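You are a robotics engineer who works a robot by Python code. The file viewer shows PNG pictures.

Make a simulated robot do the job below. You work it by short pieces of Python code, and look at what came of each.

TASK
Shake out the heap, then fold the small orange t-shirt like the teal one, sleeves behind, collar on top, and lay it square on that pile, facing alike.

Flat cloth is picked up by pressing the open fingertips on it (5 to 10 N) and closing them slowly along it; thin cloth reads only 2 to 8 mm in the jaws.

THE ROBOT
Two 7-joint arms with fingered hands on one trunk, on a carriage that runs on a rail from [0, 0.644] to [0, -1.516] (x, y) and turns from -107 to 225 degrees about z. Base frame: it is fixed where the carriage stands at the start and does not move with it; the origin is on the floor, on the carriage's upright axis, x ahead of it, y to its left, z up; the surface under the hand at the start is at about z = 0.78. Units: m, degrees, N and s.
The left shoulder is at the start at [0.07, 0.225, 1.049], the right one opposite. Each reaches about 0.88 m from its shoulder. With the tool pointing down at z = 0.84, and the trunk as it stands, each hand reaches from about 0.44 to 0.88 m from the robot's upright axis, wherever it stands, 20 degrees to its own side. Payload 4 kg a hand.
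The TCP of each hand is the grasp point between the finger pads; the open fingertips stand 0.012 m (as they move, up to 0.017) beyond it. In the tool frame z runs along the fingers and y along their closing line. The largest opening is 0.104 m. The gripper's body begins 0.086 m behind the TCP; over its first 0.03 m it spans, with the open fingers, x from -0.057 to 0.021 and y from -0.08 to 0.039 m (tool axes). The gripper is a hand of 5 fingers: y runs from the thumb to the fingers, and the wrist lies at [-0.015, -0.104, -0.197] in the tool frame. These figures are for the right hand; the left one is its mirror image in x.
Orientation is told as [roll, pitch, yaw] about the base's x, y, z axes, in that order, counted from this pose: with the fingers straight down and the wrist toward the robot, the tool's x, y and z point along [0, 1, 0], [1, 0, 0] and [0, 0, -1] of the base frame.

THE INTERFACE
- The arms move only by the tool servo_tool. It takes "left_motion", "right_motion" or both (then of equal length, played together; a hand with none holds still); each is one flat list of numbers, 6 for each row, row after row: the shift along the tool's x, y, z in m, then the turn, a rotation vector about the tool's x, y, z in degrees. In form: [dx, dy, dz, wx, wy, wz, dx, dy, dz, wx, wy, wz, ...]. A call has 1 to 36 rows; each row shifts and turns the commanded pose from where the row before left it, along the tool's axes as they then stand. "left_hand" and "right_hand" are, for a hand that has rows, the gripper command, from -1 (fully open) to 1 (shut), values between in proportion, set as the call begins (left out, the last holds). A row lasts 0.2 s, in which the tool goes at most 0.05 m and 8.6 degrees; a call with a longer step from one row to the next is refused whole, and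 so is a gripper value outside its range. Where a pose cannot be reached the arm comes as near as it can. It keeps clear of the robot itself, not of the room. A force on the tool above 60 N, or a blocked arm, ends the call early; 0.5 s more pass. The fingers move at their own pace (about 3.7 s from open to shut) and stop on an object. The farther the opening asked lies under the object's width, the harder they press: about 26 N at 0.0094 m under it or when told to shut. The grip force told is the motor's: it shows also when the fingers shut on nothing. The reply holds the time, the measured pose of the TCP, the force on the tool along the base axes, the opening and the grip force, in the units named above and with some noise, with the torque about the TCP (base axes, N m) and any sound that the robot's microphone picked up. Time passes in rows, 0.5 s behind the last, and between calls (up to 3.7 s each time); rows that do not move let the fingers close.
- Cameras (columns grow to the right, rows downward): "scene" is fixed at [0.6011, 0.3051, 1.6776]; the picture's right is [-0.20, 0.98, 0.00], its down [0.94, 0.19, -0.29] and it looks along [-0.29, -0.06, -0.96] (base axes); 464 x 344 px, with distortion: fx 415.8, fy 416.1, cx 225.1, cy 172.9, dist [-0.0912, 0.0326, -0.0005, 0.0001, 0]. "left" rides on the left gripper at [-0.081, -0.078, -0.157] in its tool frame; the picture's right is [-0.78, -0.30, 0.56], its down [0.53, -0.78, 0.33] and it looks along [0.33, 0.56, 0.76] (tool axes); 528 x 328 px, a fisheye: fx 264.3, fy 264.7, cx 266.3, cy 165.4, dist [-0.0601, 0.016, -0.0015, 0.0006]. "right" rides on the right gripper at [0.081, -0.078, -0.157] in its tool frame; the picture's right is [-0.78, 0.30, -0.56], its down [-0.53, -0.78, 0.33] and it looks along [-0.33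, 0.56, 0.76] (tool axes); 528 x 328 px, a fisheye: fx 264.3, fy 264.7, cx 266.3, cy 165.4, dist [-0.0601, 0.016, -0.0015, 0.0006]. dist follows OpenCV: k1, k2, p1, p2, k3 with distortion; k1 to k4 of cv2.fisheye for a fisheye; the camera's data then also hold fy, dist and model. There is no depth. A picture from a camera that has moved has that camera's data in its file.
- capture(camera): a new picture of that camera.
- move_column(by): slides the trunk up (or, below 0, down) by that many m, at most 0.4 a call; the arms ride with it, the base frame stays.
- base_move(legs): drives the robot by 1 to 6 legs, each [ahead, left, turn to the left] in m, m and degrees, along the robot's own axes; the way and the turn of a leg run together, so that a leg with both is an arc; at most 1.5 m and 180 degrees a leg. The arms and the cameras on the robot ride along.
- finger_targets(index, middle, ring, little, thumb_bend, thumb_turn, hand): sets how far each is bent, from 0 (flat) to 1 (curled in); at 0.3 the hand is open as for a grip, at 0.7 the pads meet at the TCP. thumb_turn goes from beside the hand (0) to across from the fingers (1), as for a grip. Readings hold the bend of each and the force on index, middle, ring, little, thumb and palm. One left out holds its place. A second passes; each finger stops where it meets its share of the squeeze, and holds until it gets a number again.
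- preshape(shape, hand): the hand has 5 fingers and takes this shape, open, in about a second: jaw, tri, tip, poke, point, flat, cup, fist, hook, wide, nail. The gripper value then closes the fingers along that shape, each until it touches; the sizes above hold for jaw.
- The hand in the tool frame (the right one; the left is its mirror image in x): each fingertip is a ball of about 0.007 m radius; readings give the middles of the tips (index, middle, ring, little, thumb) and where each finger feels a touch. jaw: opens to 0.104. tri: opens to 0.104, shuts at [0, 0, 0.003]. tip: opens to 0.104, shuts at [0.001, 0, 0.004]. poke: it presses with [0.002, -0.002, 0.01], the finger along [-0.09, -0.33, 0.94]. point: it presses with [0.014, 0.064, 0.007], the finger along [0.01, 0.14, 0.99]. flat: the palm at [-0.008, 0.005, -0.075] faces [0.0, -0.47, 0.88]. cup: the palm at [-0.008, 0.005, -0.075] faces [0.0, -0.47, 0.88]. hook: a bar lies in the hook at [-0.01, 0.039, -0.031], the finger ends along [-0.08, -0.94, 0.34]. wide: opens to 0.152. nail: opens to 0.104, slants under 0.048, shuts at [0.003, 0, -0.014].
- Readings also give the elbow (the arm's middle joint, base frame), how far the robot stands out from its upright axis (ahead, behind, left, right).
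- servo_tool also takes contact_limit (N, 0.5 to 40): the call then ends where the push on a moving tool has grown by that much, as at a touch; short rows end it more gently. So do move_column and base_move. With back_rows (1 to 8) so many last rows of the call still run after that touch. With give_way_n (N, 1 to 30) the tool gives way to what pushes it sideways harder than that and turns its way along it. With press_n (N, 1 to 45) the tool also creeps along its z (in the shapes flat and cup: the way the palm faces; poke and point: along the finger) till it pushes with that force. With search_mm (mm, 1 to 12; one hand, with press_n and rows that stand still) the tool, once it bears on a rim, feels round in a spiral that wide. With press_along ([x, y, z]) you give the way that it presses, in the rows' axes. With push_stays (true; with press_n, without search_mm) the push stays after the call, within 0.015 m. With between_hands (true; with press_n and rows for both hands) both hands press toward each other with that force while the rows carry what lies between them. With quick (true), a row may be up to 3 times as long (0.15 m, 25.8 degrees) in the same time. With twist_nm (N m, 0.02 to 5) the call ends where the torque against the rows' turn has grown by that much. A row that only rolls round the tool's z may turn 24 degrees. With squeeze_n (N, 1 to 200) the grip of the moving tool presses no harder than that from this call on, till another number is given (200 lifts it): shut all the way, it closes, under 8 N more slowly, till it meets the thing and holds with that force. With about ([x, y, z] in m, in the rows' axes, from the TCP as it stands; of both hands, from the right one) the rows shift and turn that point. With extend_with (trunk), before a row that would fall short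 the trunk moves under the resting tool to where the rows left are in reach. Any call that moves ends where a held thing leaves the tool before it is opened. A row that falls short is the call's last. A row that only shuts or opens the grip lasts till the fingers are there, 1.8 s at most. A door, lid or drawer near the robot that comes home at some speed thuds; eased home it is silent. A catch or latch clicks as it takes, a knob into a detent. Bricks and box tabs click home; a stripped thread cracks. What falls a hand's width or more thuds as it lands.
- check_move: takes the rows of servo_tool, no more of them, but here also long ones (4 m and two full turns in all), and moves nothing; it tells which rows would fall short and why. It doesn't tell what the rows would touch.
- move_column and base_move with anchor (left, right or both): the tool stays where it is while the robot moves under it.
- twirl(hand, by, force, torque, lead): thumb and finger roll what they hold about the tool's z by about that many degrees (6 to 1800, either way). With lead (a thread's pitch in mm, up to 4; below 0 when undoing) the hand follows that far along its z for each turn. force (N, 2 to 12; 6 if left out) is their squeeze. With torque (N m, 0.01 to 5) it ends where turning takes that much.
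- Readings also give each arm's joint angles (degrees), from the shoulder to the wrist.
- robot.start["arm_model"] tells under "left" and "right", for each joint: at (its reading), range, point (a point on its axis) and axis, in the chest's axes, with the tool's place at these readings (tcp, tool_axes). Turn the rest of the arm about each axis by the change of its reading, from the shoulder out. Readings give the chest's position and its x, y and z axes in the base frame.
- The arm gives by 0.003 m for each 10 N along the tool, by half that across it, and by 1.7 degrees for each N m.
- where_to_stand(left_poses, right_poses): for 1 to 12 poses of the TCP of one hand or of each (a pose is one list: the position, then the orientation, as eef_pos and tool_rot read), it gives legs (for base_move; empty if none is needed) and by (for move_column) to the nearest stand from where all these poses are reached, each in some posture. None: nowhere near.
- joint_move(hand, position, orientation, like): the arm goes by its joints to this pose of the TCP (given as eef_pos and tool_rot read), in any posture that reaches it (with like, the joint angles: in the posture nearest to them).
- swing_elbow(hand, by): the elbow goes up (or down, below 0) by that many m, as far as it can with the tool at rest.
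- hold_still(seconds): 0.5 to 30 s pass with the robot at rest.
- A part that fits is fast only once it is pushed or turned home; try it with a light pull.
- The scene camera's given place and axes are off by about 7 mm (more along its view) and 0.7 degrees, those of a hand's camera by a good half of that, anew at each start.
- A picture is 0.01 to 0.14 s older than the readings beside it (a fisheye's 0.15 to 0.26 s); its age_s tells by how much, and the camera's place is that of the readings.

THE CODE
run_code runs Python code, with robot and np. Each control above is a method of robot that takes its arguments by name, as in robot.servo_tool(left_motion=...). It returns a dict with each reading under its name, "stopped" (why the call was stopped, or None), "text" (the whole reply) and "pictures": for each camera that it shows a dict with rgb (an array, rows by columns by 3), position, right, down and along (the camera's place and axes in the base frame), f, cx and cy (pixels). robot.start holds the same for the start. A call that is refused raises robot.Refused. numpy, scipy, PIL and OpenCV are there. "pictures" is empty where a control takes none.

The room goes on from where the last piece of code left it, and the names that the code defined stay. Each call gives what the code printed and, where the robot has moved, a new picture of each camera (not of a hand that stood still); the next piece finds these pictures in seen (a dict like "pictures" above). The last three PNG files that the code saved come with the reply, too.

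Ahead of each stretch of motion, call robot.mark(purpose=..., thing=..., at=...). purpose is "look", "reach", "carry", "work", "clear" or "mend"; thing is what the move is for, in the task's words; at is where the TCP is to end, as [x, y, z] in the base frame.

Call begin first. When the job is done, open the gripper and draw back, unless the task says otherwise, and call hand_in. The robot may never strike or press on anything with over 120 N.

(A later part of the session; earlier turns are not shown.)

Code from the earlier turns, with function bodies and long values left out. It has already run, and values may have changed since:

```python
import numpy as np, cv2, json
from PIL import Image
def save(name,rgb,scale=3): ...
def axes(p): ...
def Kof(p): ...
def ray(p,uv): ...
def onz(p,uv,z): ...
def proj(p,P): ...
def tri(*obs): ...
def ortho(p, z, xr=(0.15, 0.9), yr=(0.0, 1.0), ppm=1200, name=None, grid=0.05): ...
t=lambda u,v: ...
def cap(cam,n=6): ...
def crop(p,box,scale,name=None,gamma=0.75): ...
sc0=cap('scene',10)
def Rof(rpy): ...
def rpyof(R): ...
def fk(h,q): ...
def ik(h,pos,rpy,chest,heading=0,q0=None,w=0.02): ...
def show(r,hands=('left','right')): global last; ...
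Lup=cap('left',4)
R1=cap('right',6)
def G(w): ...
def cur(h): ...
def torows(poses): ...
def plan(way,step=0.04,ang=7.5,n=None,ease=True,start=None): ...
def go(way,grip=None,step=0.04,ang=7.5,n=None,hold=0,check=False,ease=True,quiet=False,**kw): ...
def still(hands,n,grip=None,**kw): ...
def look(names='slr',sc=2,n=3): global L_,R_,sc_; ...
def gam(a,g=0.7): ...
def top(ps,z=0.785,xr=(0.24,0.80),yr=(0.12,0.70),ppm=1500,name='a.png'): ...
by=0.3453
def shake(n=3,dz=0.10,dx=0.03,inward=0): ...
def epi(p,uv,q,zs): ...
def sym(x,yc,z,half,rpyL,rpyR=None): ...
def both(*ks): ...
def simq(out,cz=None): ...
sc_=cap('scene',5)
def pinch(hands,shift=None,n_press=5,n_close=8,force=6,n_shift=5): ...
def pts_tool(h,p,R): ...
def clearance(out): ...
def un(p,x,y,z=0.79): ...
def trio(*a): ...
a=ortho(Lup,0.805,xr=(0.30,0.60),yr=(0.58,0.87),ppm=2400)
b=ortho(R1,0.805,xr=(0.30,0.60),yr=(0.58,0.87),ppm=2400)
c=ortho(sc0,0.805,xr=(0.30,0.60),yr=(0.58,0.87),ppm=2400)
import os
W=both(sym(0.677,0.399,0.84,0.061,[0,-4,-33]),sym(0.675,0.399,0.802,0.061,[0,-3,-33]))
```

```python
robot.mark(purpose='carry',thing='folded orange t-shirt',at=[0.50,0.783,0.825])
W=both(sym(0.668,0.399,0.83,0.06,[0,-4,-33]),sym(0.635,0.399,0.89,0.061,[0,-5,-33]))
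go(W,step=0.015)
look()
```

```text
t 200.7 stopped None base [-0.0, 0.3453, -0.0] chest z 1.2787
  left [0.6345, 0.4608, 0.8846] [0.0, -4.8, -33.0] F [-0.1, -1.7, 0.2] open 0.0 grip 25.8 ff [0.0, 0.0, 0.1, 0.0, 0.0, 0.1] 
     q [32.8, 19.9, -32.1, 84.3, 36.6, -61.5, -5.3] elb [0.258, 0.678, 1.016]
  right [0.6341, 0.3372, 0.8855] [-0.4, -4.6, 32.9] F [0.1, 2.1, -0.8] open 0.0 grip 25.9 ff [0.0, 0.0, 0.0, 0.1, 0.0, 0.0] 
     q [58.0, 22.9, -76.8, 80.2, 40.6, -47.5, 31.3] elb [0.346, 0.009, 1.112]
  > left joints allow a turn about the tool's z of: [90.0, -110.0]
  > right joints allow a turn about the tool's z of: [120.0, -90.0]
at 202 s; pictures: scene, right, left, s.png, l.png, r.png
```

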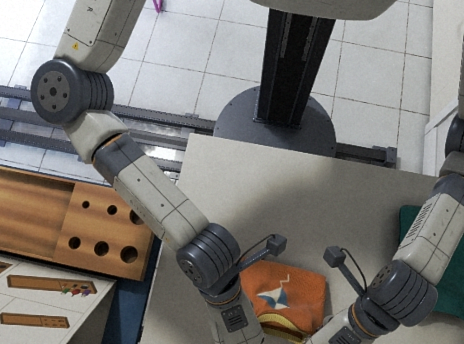

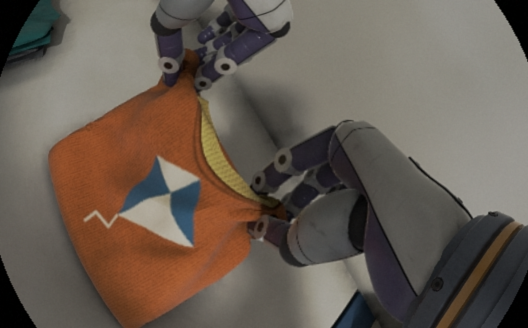

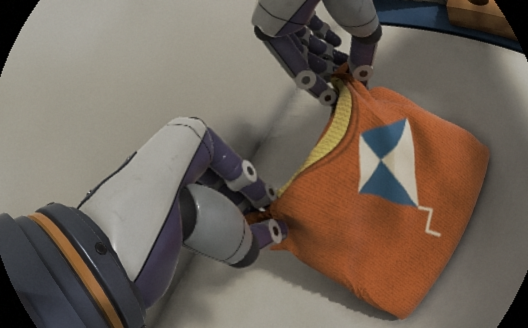

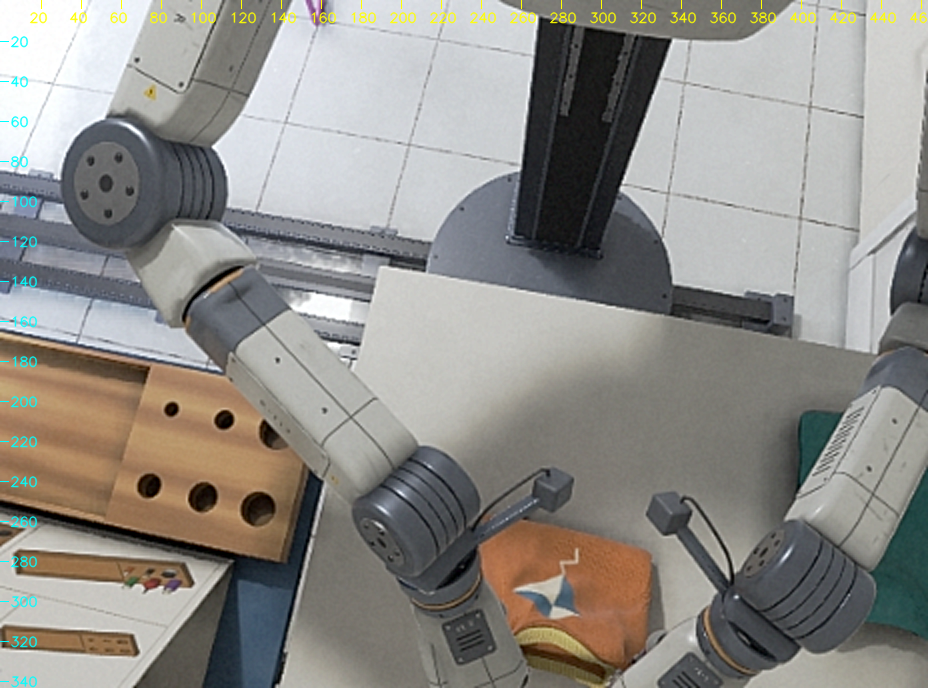

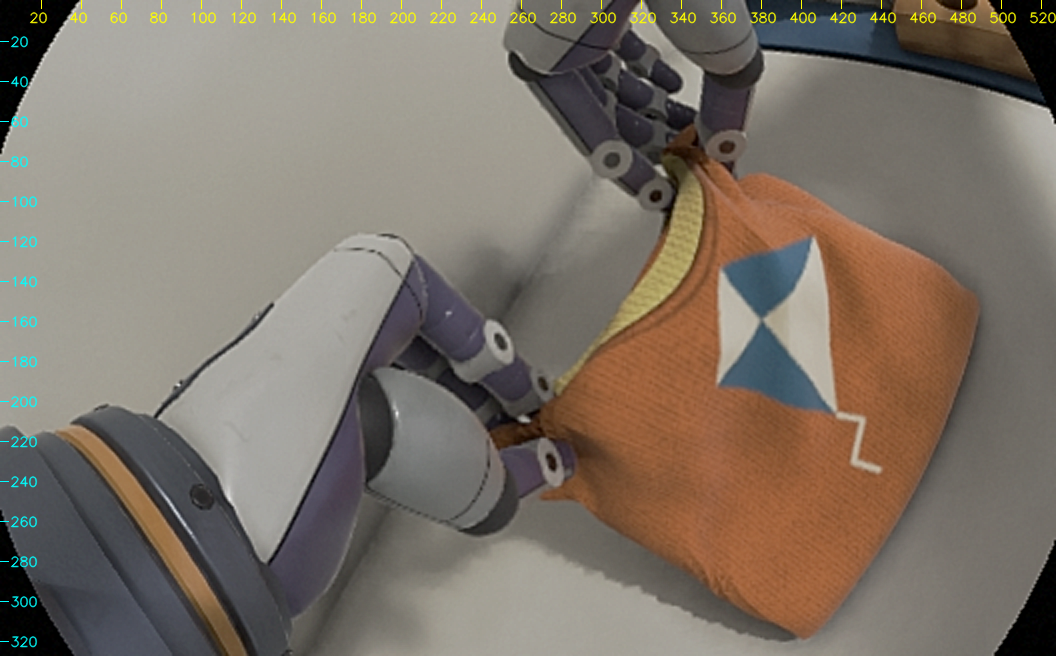

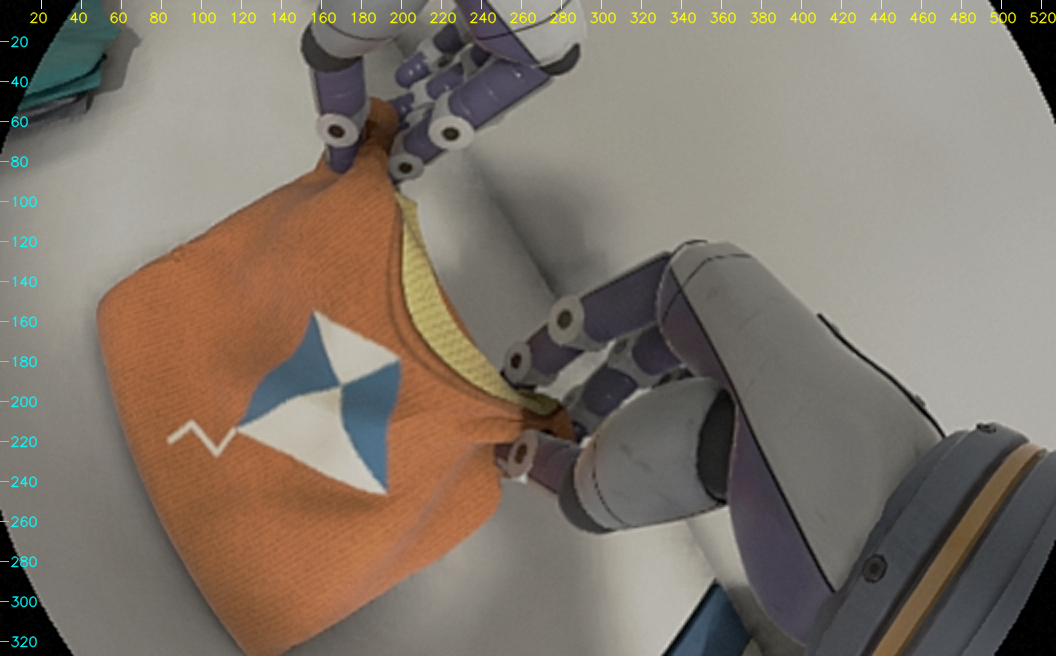

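```python
hp=0.059
W=both(sym(0.58,0.399,0.95,hp,[0,-5,-33]),sym(0.53,0.399,1.01,hp,[0,-5,-33]))
go(W,step=0.02)
look('',n=1);crop(sc_,(190,150,400,344),4,'s.png');crop(L_,(220,40,460,320),3,'l.png')
print(robot.check_move(left_motion=[0.]*6)['text'])
```

```text
t 204.5 stopped None base [-0.0, 0.3453, -0.0] chest z 1.2806
  left [0.5309, 0.4582, 1.01] [0.0, -4.8, -33.0] F [0.1, -1.0, -0.3] open 0.0 grip 26.3 ff [0.0, 0.0, 0.0, 0.1, 0.1, 0.0] 
     q [30.2, 26.8, -28.3, 117.0, 37.4, -84.4, 10.1] elb [0.239, 0.718, 1.024]
  right [0.53, 0.3383, 1.0096] [0.1, -5.1, 33.2] F [0.1, 1.0, -0.5] open 0.0 grip 25.9 ff [0.0, 0.0, 0.1, 0.0, 0.1, 0.1] 
     q [61.8, 32.2, -72.2, 112.8, 40.1, -69.2, 44.8] elb [0.338, -0.042, 1.145]
  > left joints allow a turn about the tool's z of: [200.0, -80.0]
  > right joints allow a turn about the tool's z of: [130.0, -200.0]
every row is in reach
left fingertips at the last pose, as now bent (base frame): [[0.528, 0.452, 1.006], [0.538, 0.469, 1.006], [0.545, 0.482, 1.01], [0.555, 0.493, 1.022], [0.517, 0.466, 1.007]]
at 206 s; pictures: scene, right, left, s.png, l.png
```

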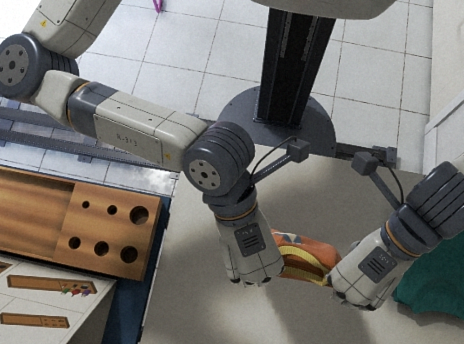

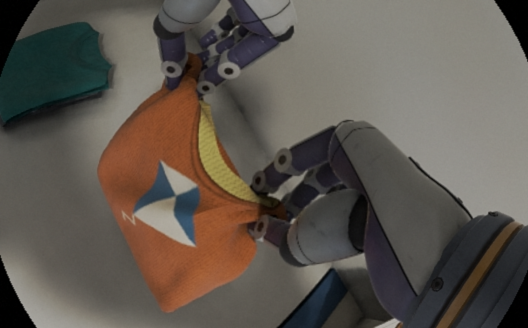

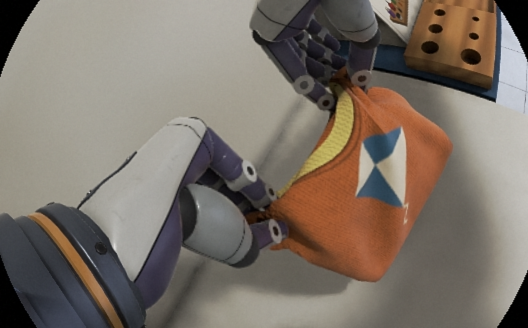

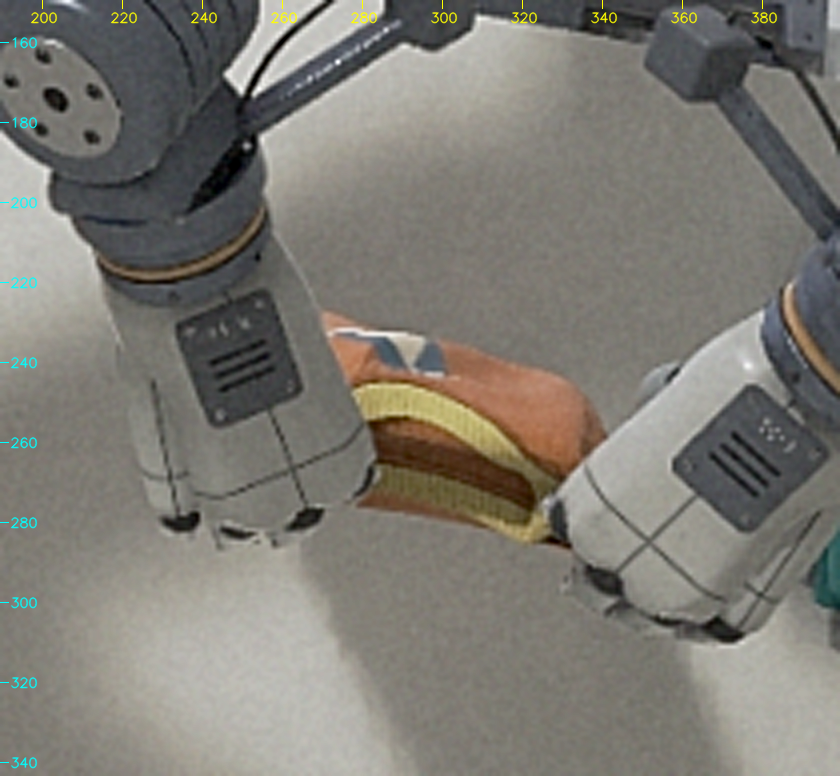

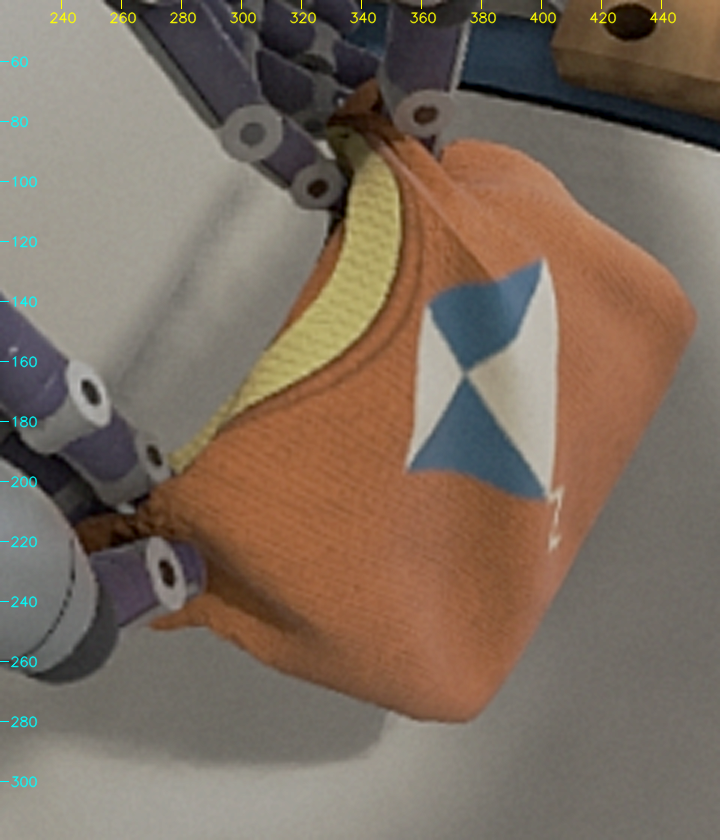

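```python
cl=tri((L_,(377,280)),(R_,(99,166)))[0];cr=tri((L_,(452,146)),(R_,(166,311)))[0]
print(tri((L_,(377,280)),(R_,(99,166))),tri((L_,(452,146)),(R_,(166,311))))
assert min(cl[2],cr[2])>0.835
show(robot.base_move(legs=[[0,0,25]]))
look('slr')
```

```text
(array([0.465, 0.47 , 0.87 ]), [0.0007, 0.0007]) (array([0.454, 0.291, 0.862]), [0.0003, 0.0003])
t 207.6 stopped None base [0.0025, 0.3425, 25.8] chest z 1.2806
  left [0.4318, 0.6747, 1.0101] [0.0, -4.7, -7.6] F [0.7, -0.8, -0.4] open 0.0 grip 26.5 ff [0.0, 0.0, 0.0, 0.0, 0.0, 0.0] 
     q [30.2, 26.8, -28.3, 117.0, 37.4, -84.4, 10.1] elb [0.056, 0.784, 1.024]
  right [0.4823, 0.567, 1.0092] [0.1, -5.1, 58.6] F [-0.3, 0.7, -0.5] open 0.0 grip 26.8 ff [0.0, 0.0, 0.0, 0.0, 0.0, 0.0] 
     q [61.8, 32.0, -72.3, 112.7, 40.0, -69.2, 44.8] elb [0.472, 0.142, 1.145]
at 208 s; pictures: scene, right, left, s.png, l.png, r.png
```

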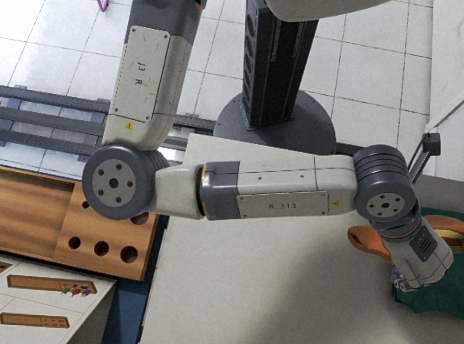

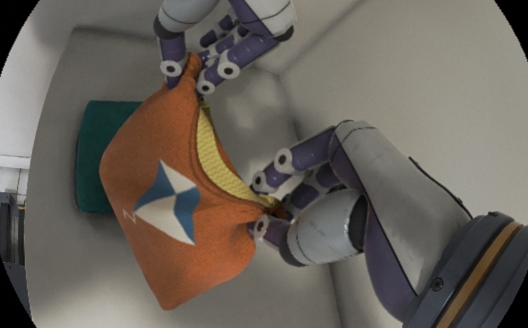

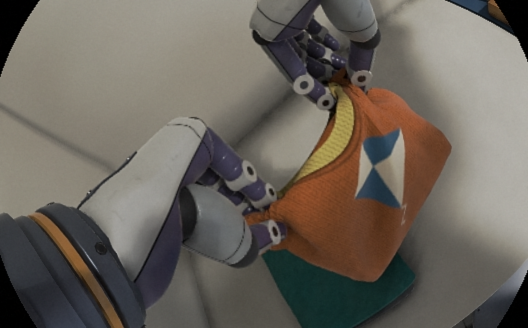

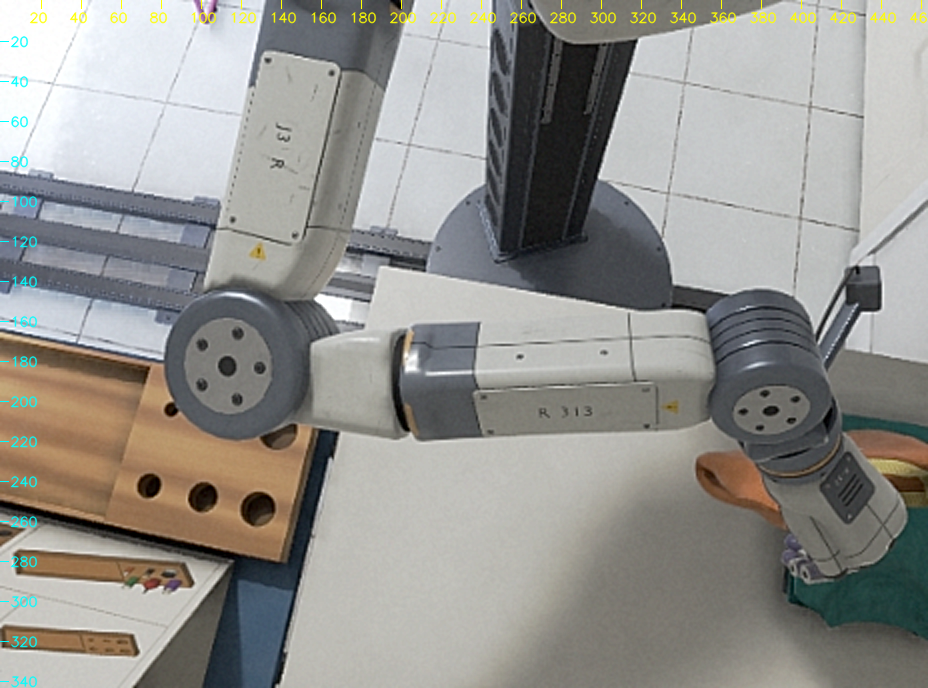

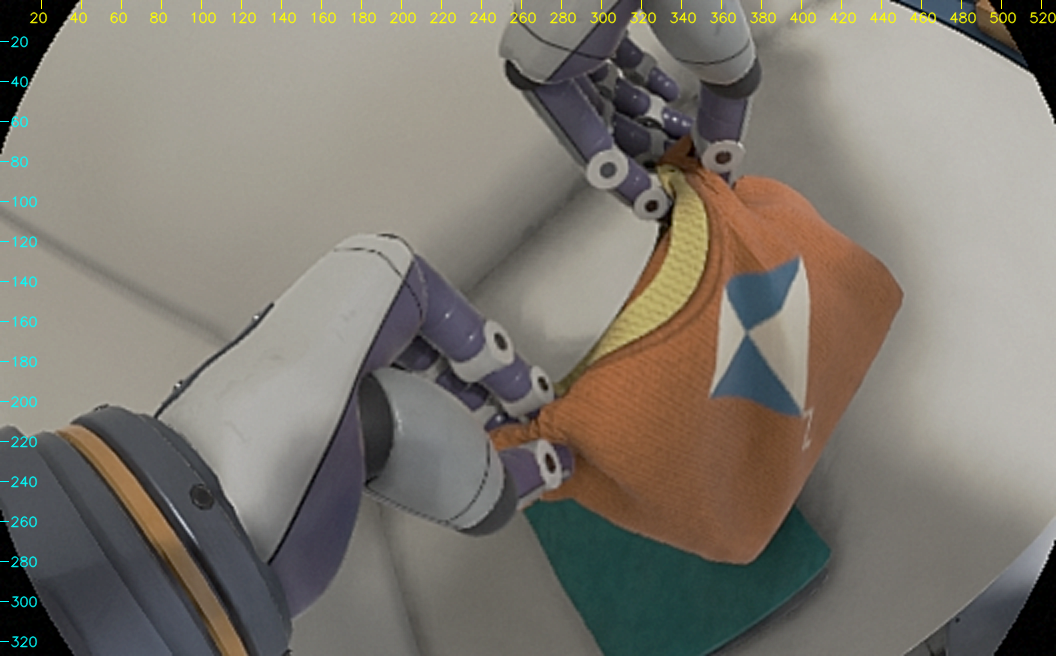

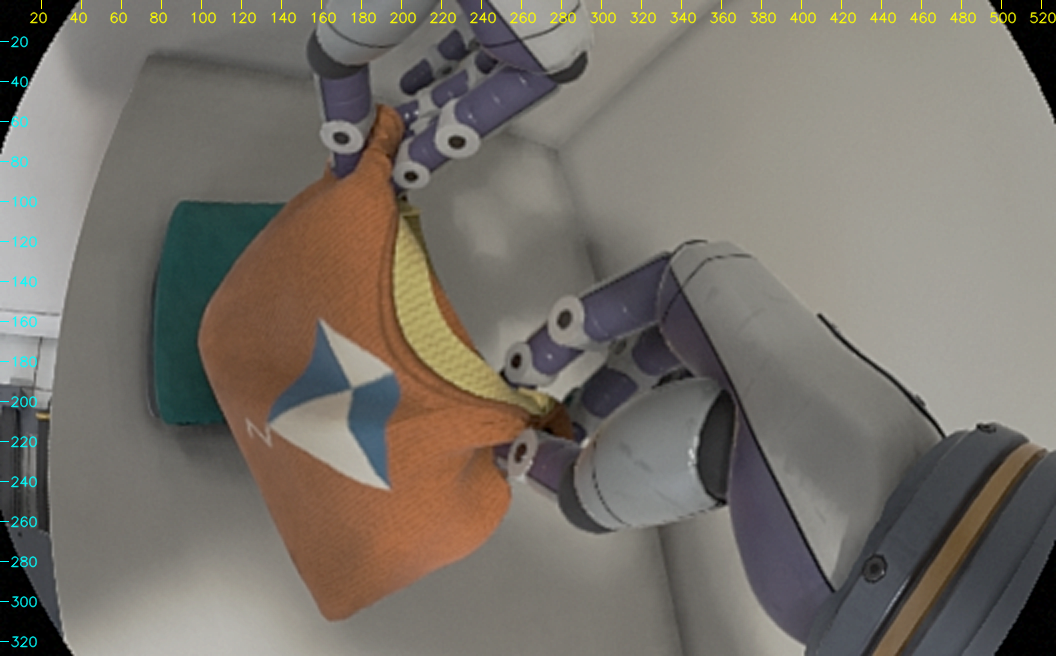

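```python
def pair(x,y,z,psi,half=0.059,pitch=-5,yaw=33):
    d=np.array([-np.sin(np.radians(psi)),np.cos(np.radians(psi))])*half
    return ([x+d[0],y+d[1],z],[0,pitch,psi-yaw]),([x-d[0],y-d[1],z],[0,pitch,psi+yaw])
W=both(pair(0.435,0.675,1.005,14),pair(0.405,0.732,0.985,3))
out=go(W,check=True,step=0.02);simq(out)
go(W,step=0.02)
look('lr')
```

```text
7 rows every row is in reach
left fingertips at the last pose, as now bent (base frame): [[0.4, 0.785, 0.981], [0.408, 0.802, 0.98], [0.415, 0.816, 0.985], [0.424, 0.828, 0.997], [0.388, 0.799, 0.981]]
right fingertips at the last pose, as now bent (base frame): [[0.406, 0.691, 0.981], [0.414, 0.665, 0.981], [0.423, 0.651, 0.984], [0.434, 0.639, 0.997], [0.397, 0.673, 0.981]]
left 0 [0.432 0.675 1.01 ] err 0.000 mg 27 [ 48.  43. -53. 117.  46. -69.  27.] elb [0.05 0.86 1.11]
left 2 [0.427 0.705 1.008] err 0.000 mg 30 [ 57.  52. -65. 114.  58. -56.  20.] elb [0.03 0.89 1.17]
left 4 [0.417 0.747 1.002] err 0.000 mg 36 [ 53.  55. -59. 108.  73. -54.  -2.] elb [0.   0.9  1.17]
left 6 [0.405 0.783 0.989] err 0.000 mg 43 [ 48.  57. -53. 101.  83. -55. -22.] elb [-0.01  0.9   1.16]
left 7 [0.402 0.791 0.985] err 0.000 mg 44 [ 47.  57. -51. 100.  85. -56. -26.] elb [-0.01  0.89  1.15]
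right 0 [0.482 0.567 1.009] err 0.000 mg 31 [ 67.  33. -78. 113.  41. -66.  48.] elb [0.48 0.14 1.17]
right 2 [0.466 0.593 1.008] err 0.000 mg 33 [ 70.  27. -83. 111.  37. -71.  61.] elb [0.49 0.18 1.18]
right 4 [0.44  0.632 1.002] err 0.000 mg 37 [ 75.  17. -90. 107.  34. -78.  76.] elb [0.48 0.24 1.19]
right 6 [0.414 0.665 0.989] err 0.000 mg 31 [ 76.   8. -94. 101.  33. -83.  86.] elb [0.47 0.29 1.2 ]
right 7 [0.408 0.673 0.985] err 0.000 mg 29 [ 76.   6. -94.  99.  33. -84.  88.] elb [0.46 0.3  1.2 ]
t 210.2 stopped None base [0.0025, 0.3426, 25.8] chest z 1.2807
  left [0.4018, 0.7915, 0.9852] [0.0, -5.2, -29.9] F [0.3, -0.7, -0.1] open 0.0 grip 25.7 ff [0.0, 0.0, 0.1, 0.0, 0.0, 0.0] 
     q [29.3, 39.8, -18.9, 99.9, 70.4, -76.9, -30.8] elb [0.005, 0.835, 1.059]
  right [0.4074, 0.6739, 0.985] [0.0, -5.0, 36.2] F [0.2, 0.9, -0.4] open 0.0 grip 25.9 ff [0.0, 0.0, 0.0, 0.0, 0.0, 0.1] 
     q [59.5, 4.5, -78.0, 99.4, 19.8, -91.6, 72.5] elb [0.43, 0.296, 1.111]
  > left joints allow a turn about the tool's z of: [160.0, -120.0]
  > right joints allow a turn about the tool's z of: [40.0, -180.0]
at 210 s; pictures: scene, right, left, l.png, r.png
```

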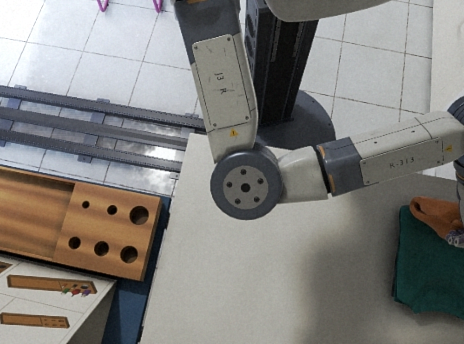

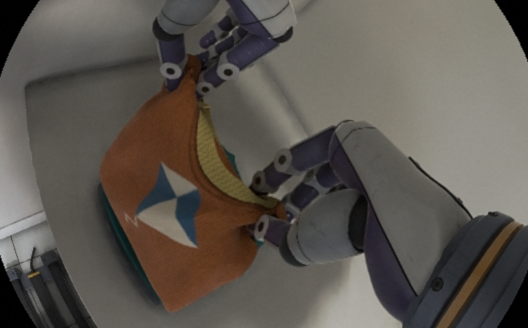

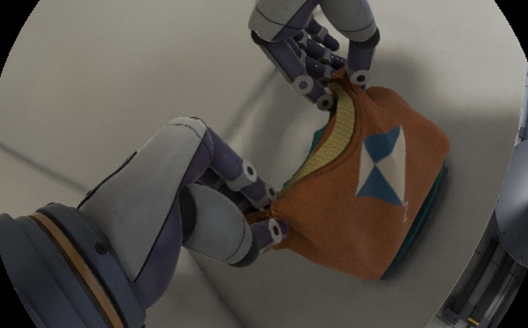

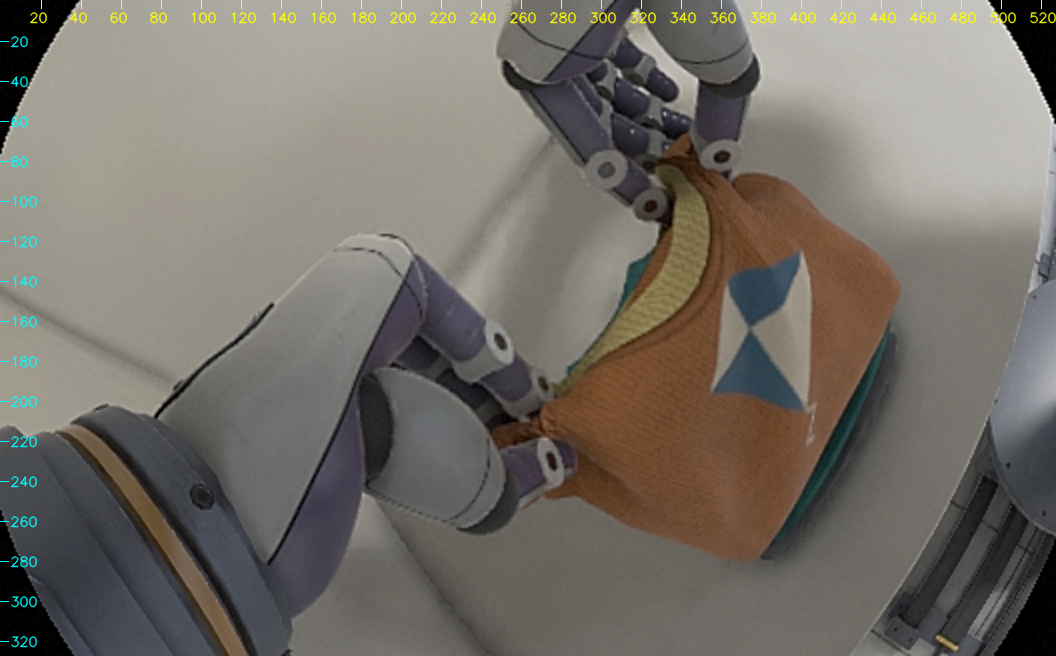

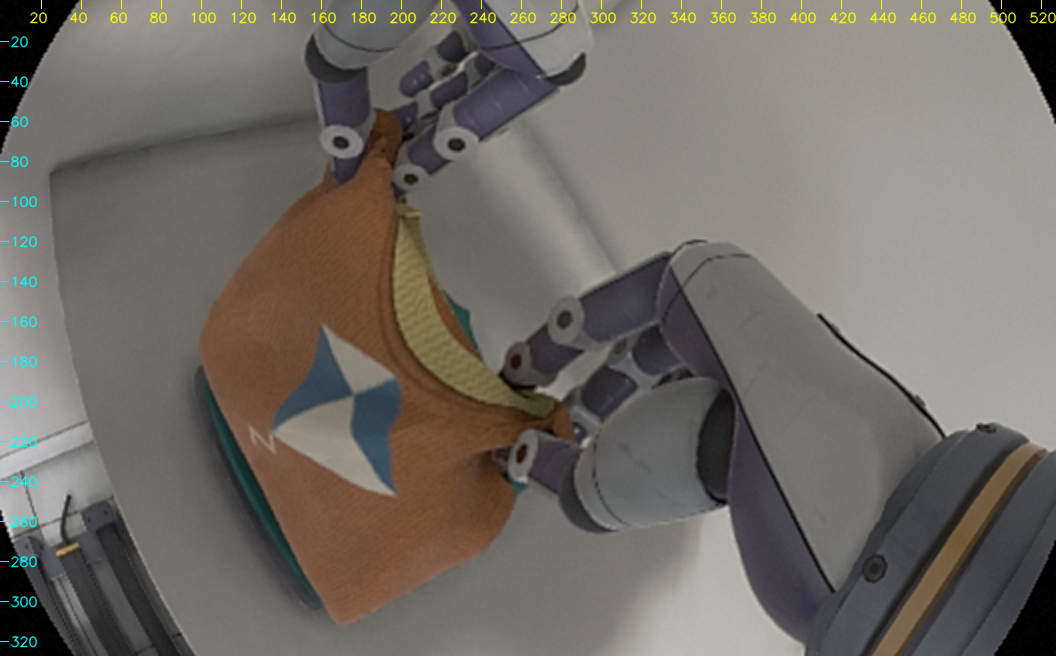

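```python
print('corners',tri((L_,(375,279)),(R_,(99.5,168))),tri((L_,(449,145)),(R_,(169,311))))
top([L_,R_],z=0.805,xr=(0.28,0.60),yr=(0.56,0.88),ppm=2400,name='p1.png')
top([L_,R_],z=0.84,xr=(0.28,0.60),yr=(0.56,0.88),ppm=2400,name='p2.png')
```

```text
corners (array([0.337, 0.799, 0.842]), [0.001, 0.001]) (array([0.339, 0.619, 0.834]), [0.0013, 0.0013])
at 210 s; pictures: p1.png, p2.png
```

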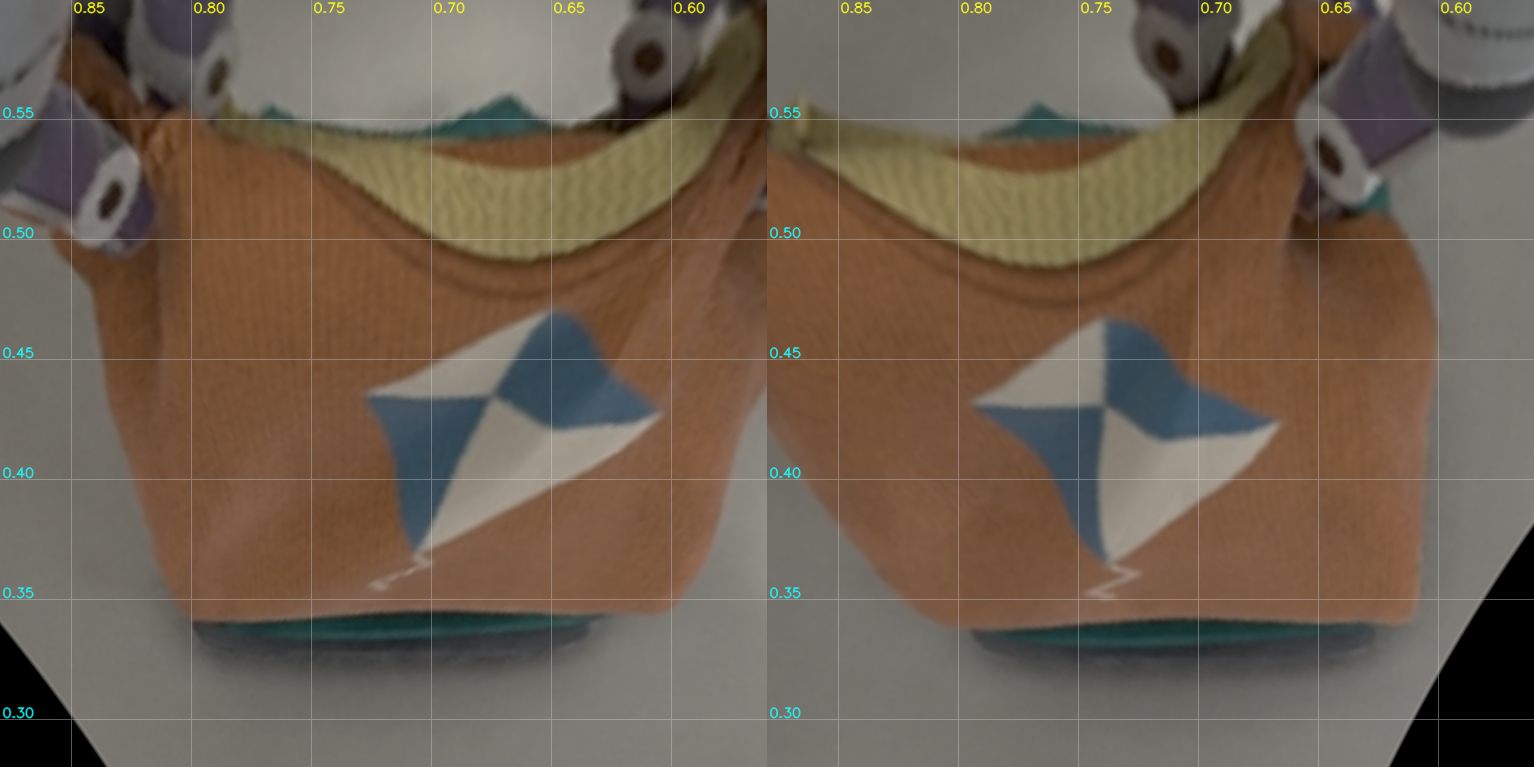

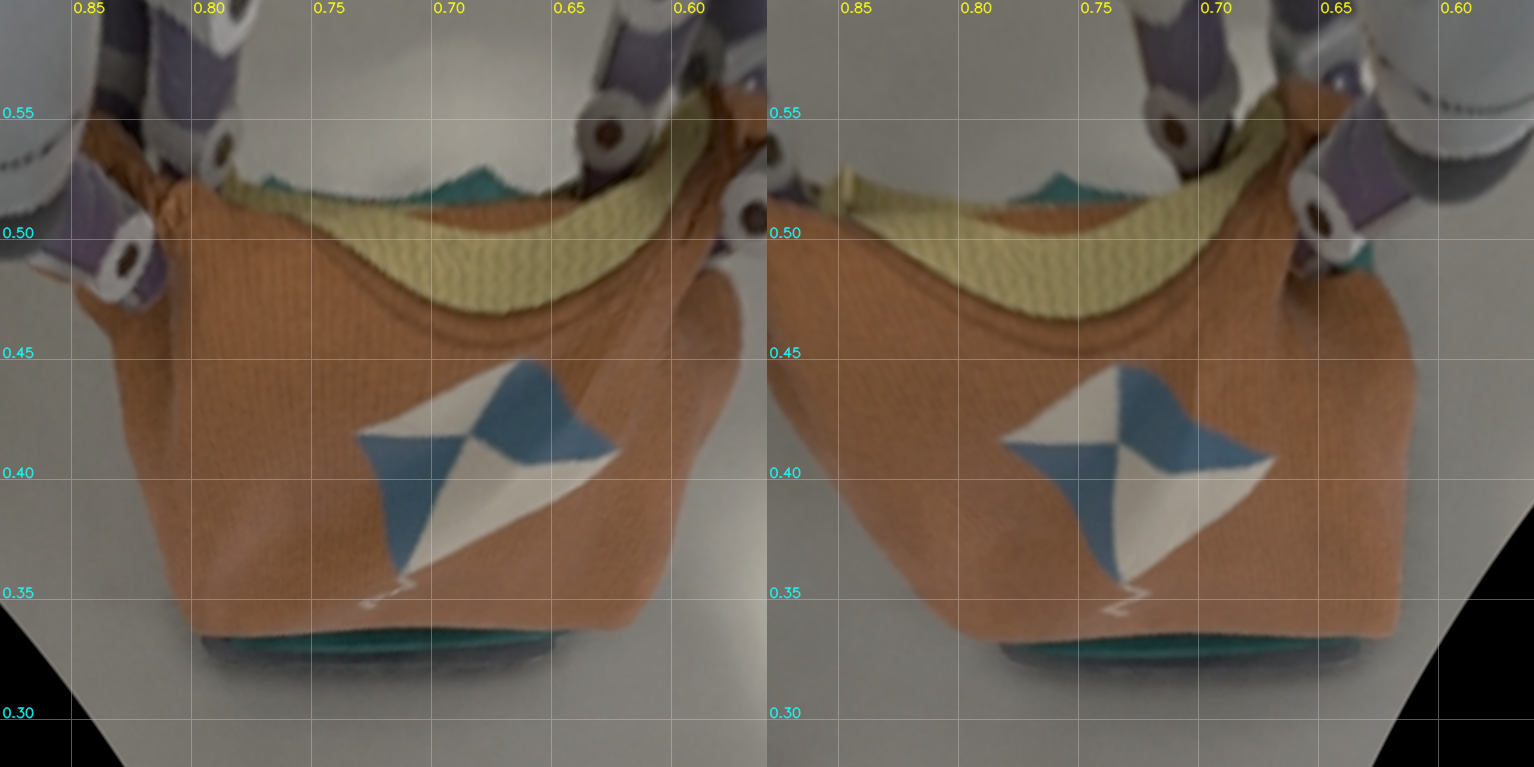

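```python
print(onz(sc0,[(327,273),(240,258),(325,276),(242,261)],0.797))
W=both(pair(0.408,0.735,0.96,3),pair(0.445,0.729,0.925,3),pair(0.472,0.722,0.88,2.5))
go(W,check=True,step=0.012)
go(W,step=0.012)
look('lr')
top([L_,R_],z=0.815,xr=(0.28,0.60),yr=(0.56,0.88),ppm=2400,name='s.png')
```

```text
[[0.507 0.502 0.797]
 [0.513 0.319 0.797]
 [0.514 0.499 0.797]
 [0.518 0.324 0.797]]
12 rows every row is in reach
left fingertips at the last pose, as now bent (base frame): [[0.467, 0.775, 0.876], [0.476, 0.792, 0.876], [0.482, 0.805, 0.879], [0.491, 0.817, 0.892], [0.455, 0.788, 0.876]]
right fingertips at the last pose, as now bent (base frame): [[0.473, 0.681, 0.876], [0.482, 0.654, 0.875], [0.49, 0.64, 0.879], [0.5, 0.628, 0.892], [0.465, 0.662, 0.876]]
t 213.1 stopped None base [0.0025, 0.3426, 25.8] chest z 1.2815
  left [0.4691, 0.7806, 0.879] [0.0, -4.8, -30.4] F [0.4, -0.7, 0.0] open 0.0 grip 25.6 ff [0.1, 0.1, 0.1, 0.0, 0.0, 0.0] 
     q [32.3, 28.3, -26.4, 78.8, 64.4, -66.4, -42.8] elb [0.059, 0.795, 1.035]
  right [0.4747, 0.6626, 0.8797] [0.0, -5.0, 35.2] F [-0.3, 1.0, -0.1] open 0.0 grip 25.9 ff [0.1, 0.0, 0.0, 0.1, 0.1, 0.0] 
     q [53.4, 9.1, -81.0, 85.9, 14.7, -72.9, 70.9] elb [0.423, 0.262, 1.082]
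  > left joints allow a turn about the tool's z of: [90.0, -140.0]
  > right joints allow a turn about the tool's z of: [70.0, -140.0]
at 213 s; pictures: scene, right, left, l.png, r.png, s.png
```

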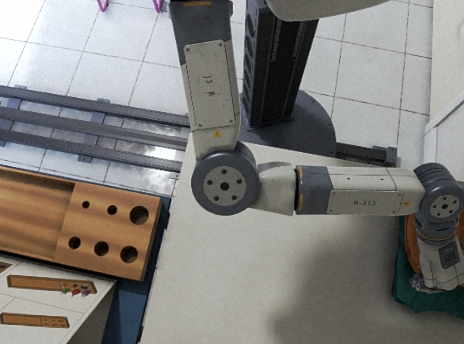

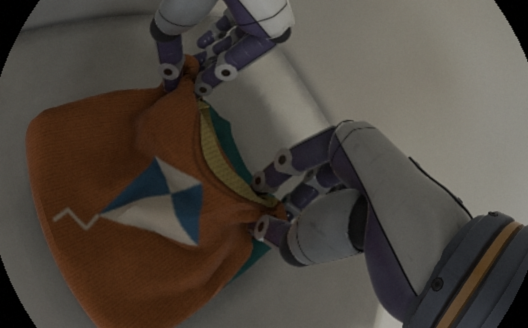

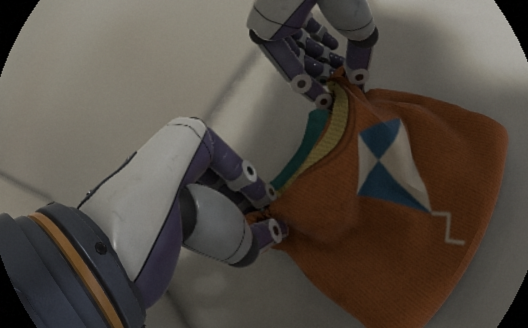

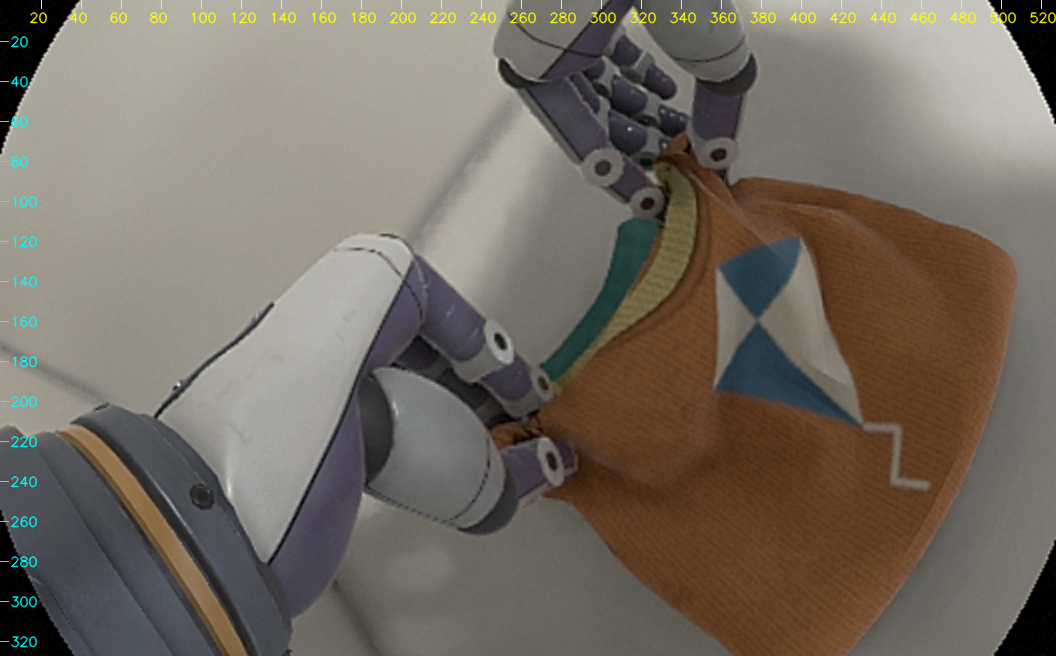

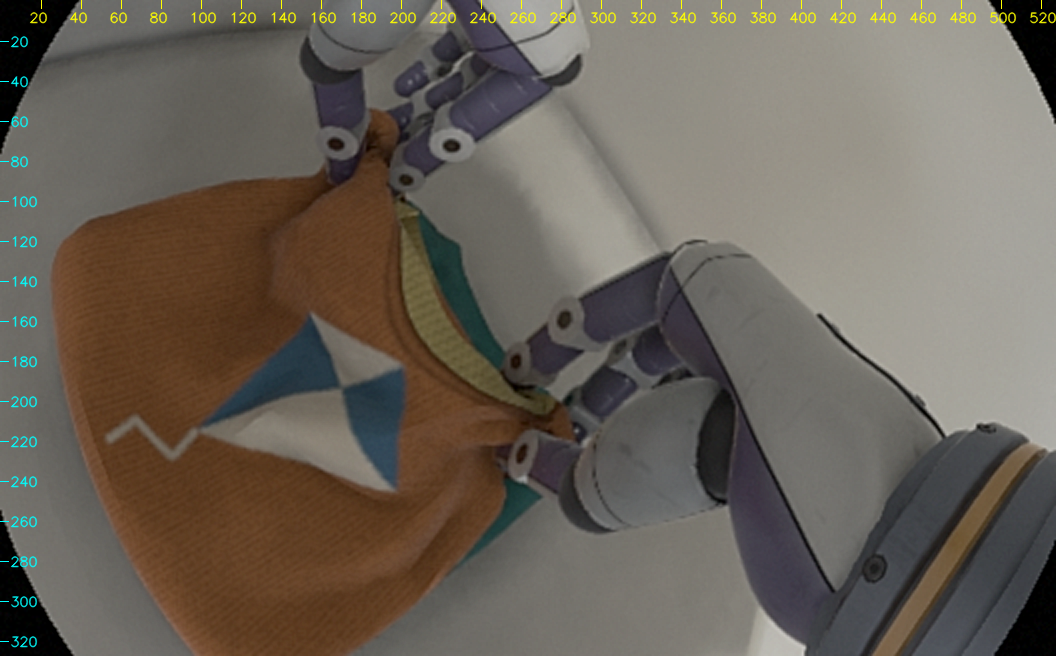

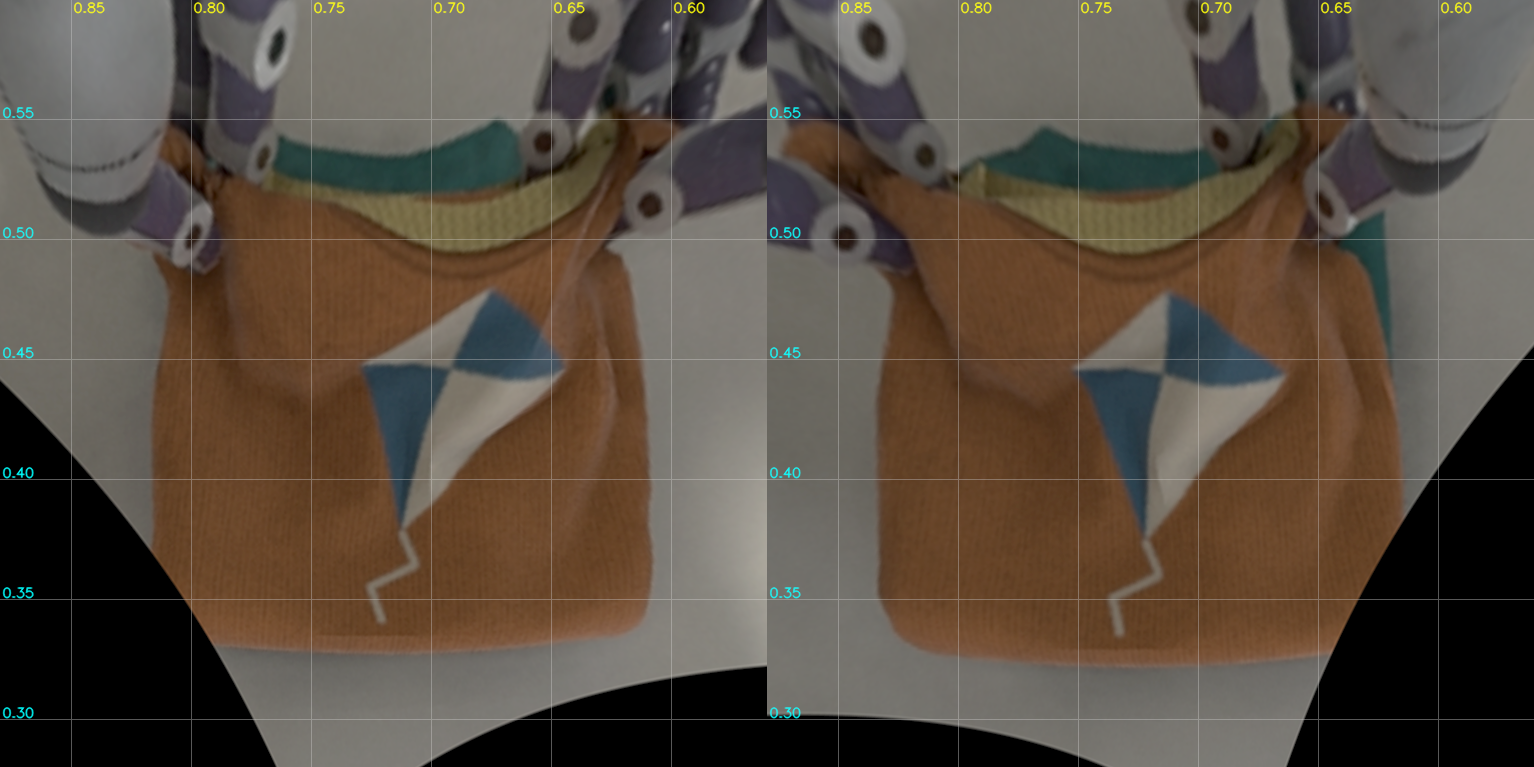

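```python
W=both(pair(0.489,0.719,0.855,2.2),pair(0.496,0.718,0.832,2.0))
go(W,step=0.008)
look('lr')
top([L_,R_],z=0.82,xr=(0.28,0.60),yr=(0.56,0.88),ppm=2400,name='s.png')
```

```text
t 215.1 stopped None base [0.0025, 0.3425, 25.8] chest z 1.2817
  left [0.4923, 0.777, 0.8398] [0.4, -5.1, -31.2] F [-1.8, -0.1, 11.0] open 0.0 grip 26.2 ff [0.0, 0.0, 0.1, 0.0, 0.0, 0.1] 
     q [34.8, 23.3, -28.0, 67.1, 64.6, -62.0, -50.5] elb [0.087, 0.778, 1.032]
  right [0.4967, 0.6601, 0.8403] [0.3, -5.4, 35.3] F [-0.5, 0.4, 12.1] open 0.0 grip 26.2 ff [0.0, 0.0, 0.0, 0.1, 0.0, 0.0] 
     q [51.8, 8.9, -82.2, 78.0, 13.3, -64.4, 70.8] elb [0.417, 0.261, 1.074]
  > left joints allow a turn about the tool's z of: [50.0, -180.0]
  > right joints allow a turn about the tool's z of: [60.0, -50.0]
at 215 s; pictures: scene, right, left, l.png, r.png, s.png
```

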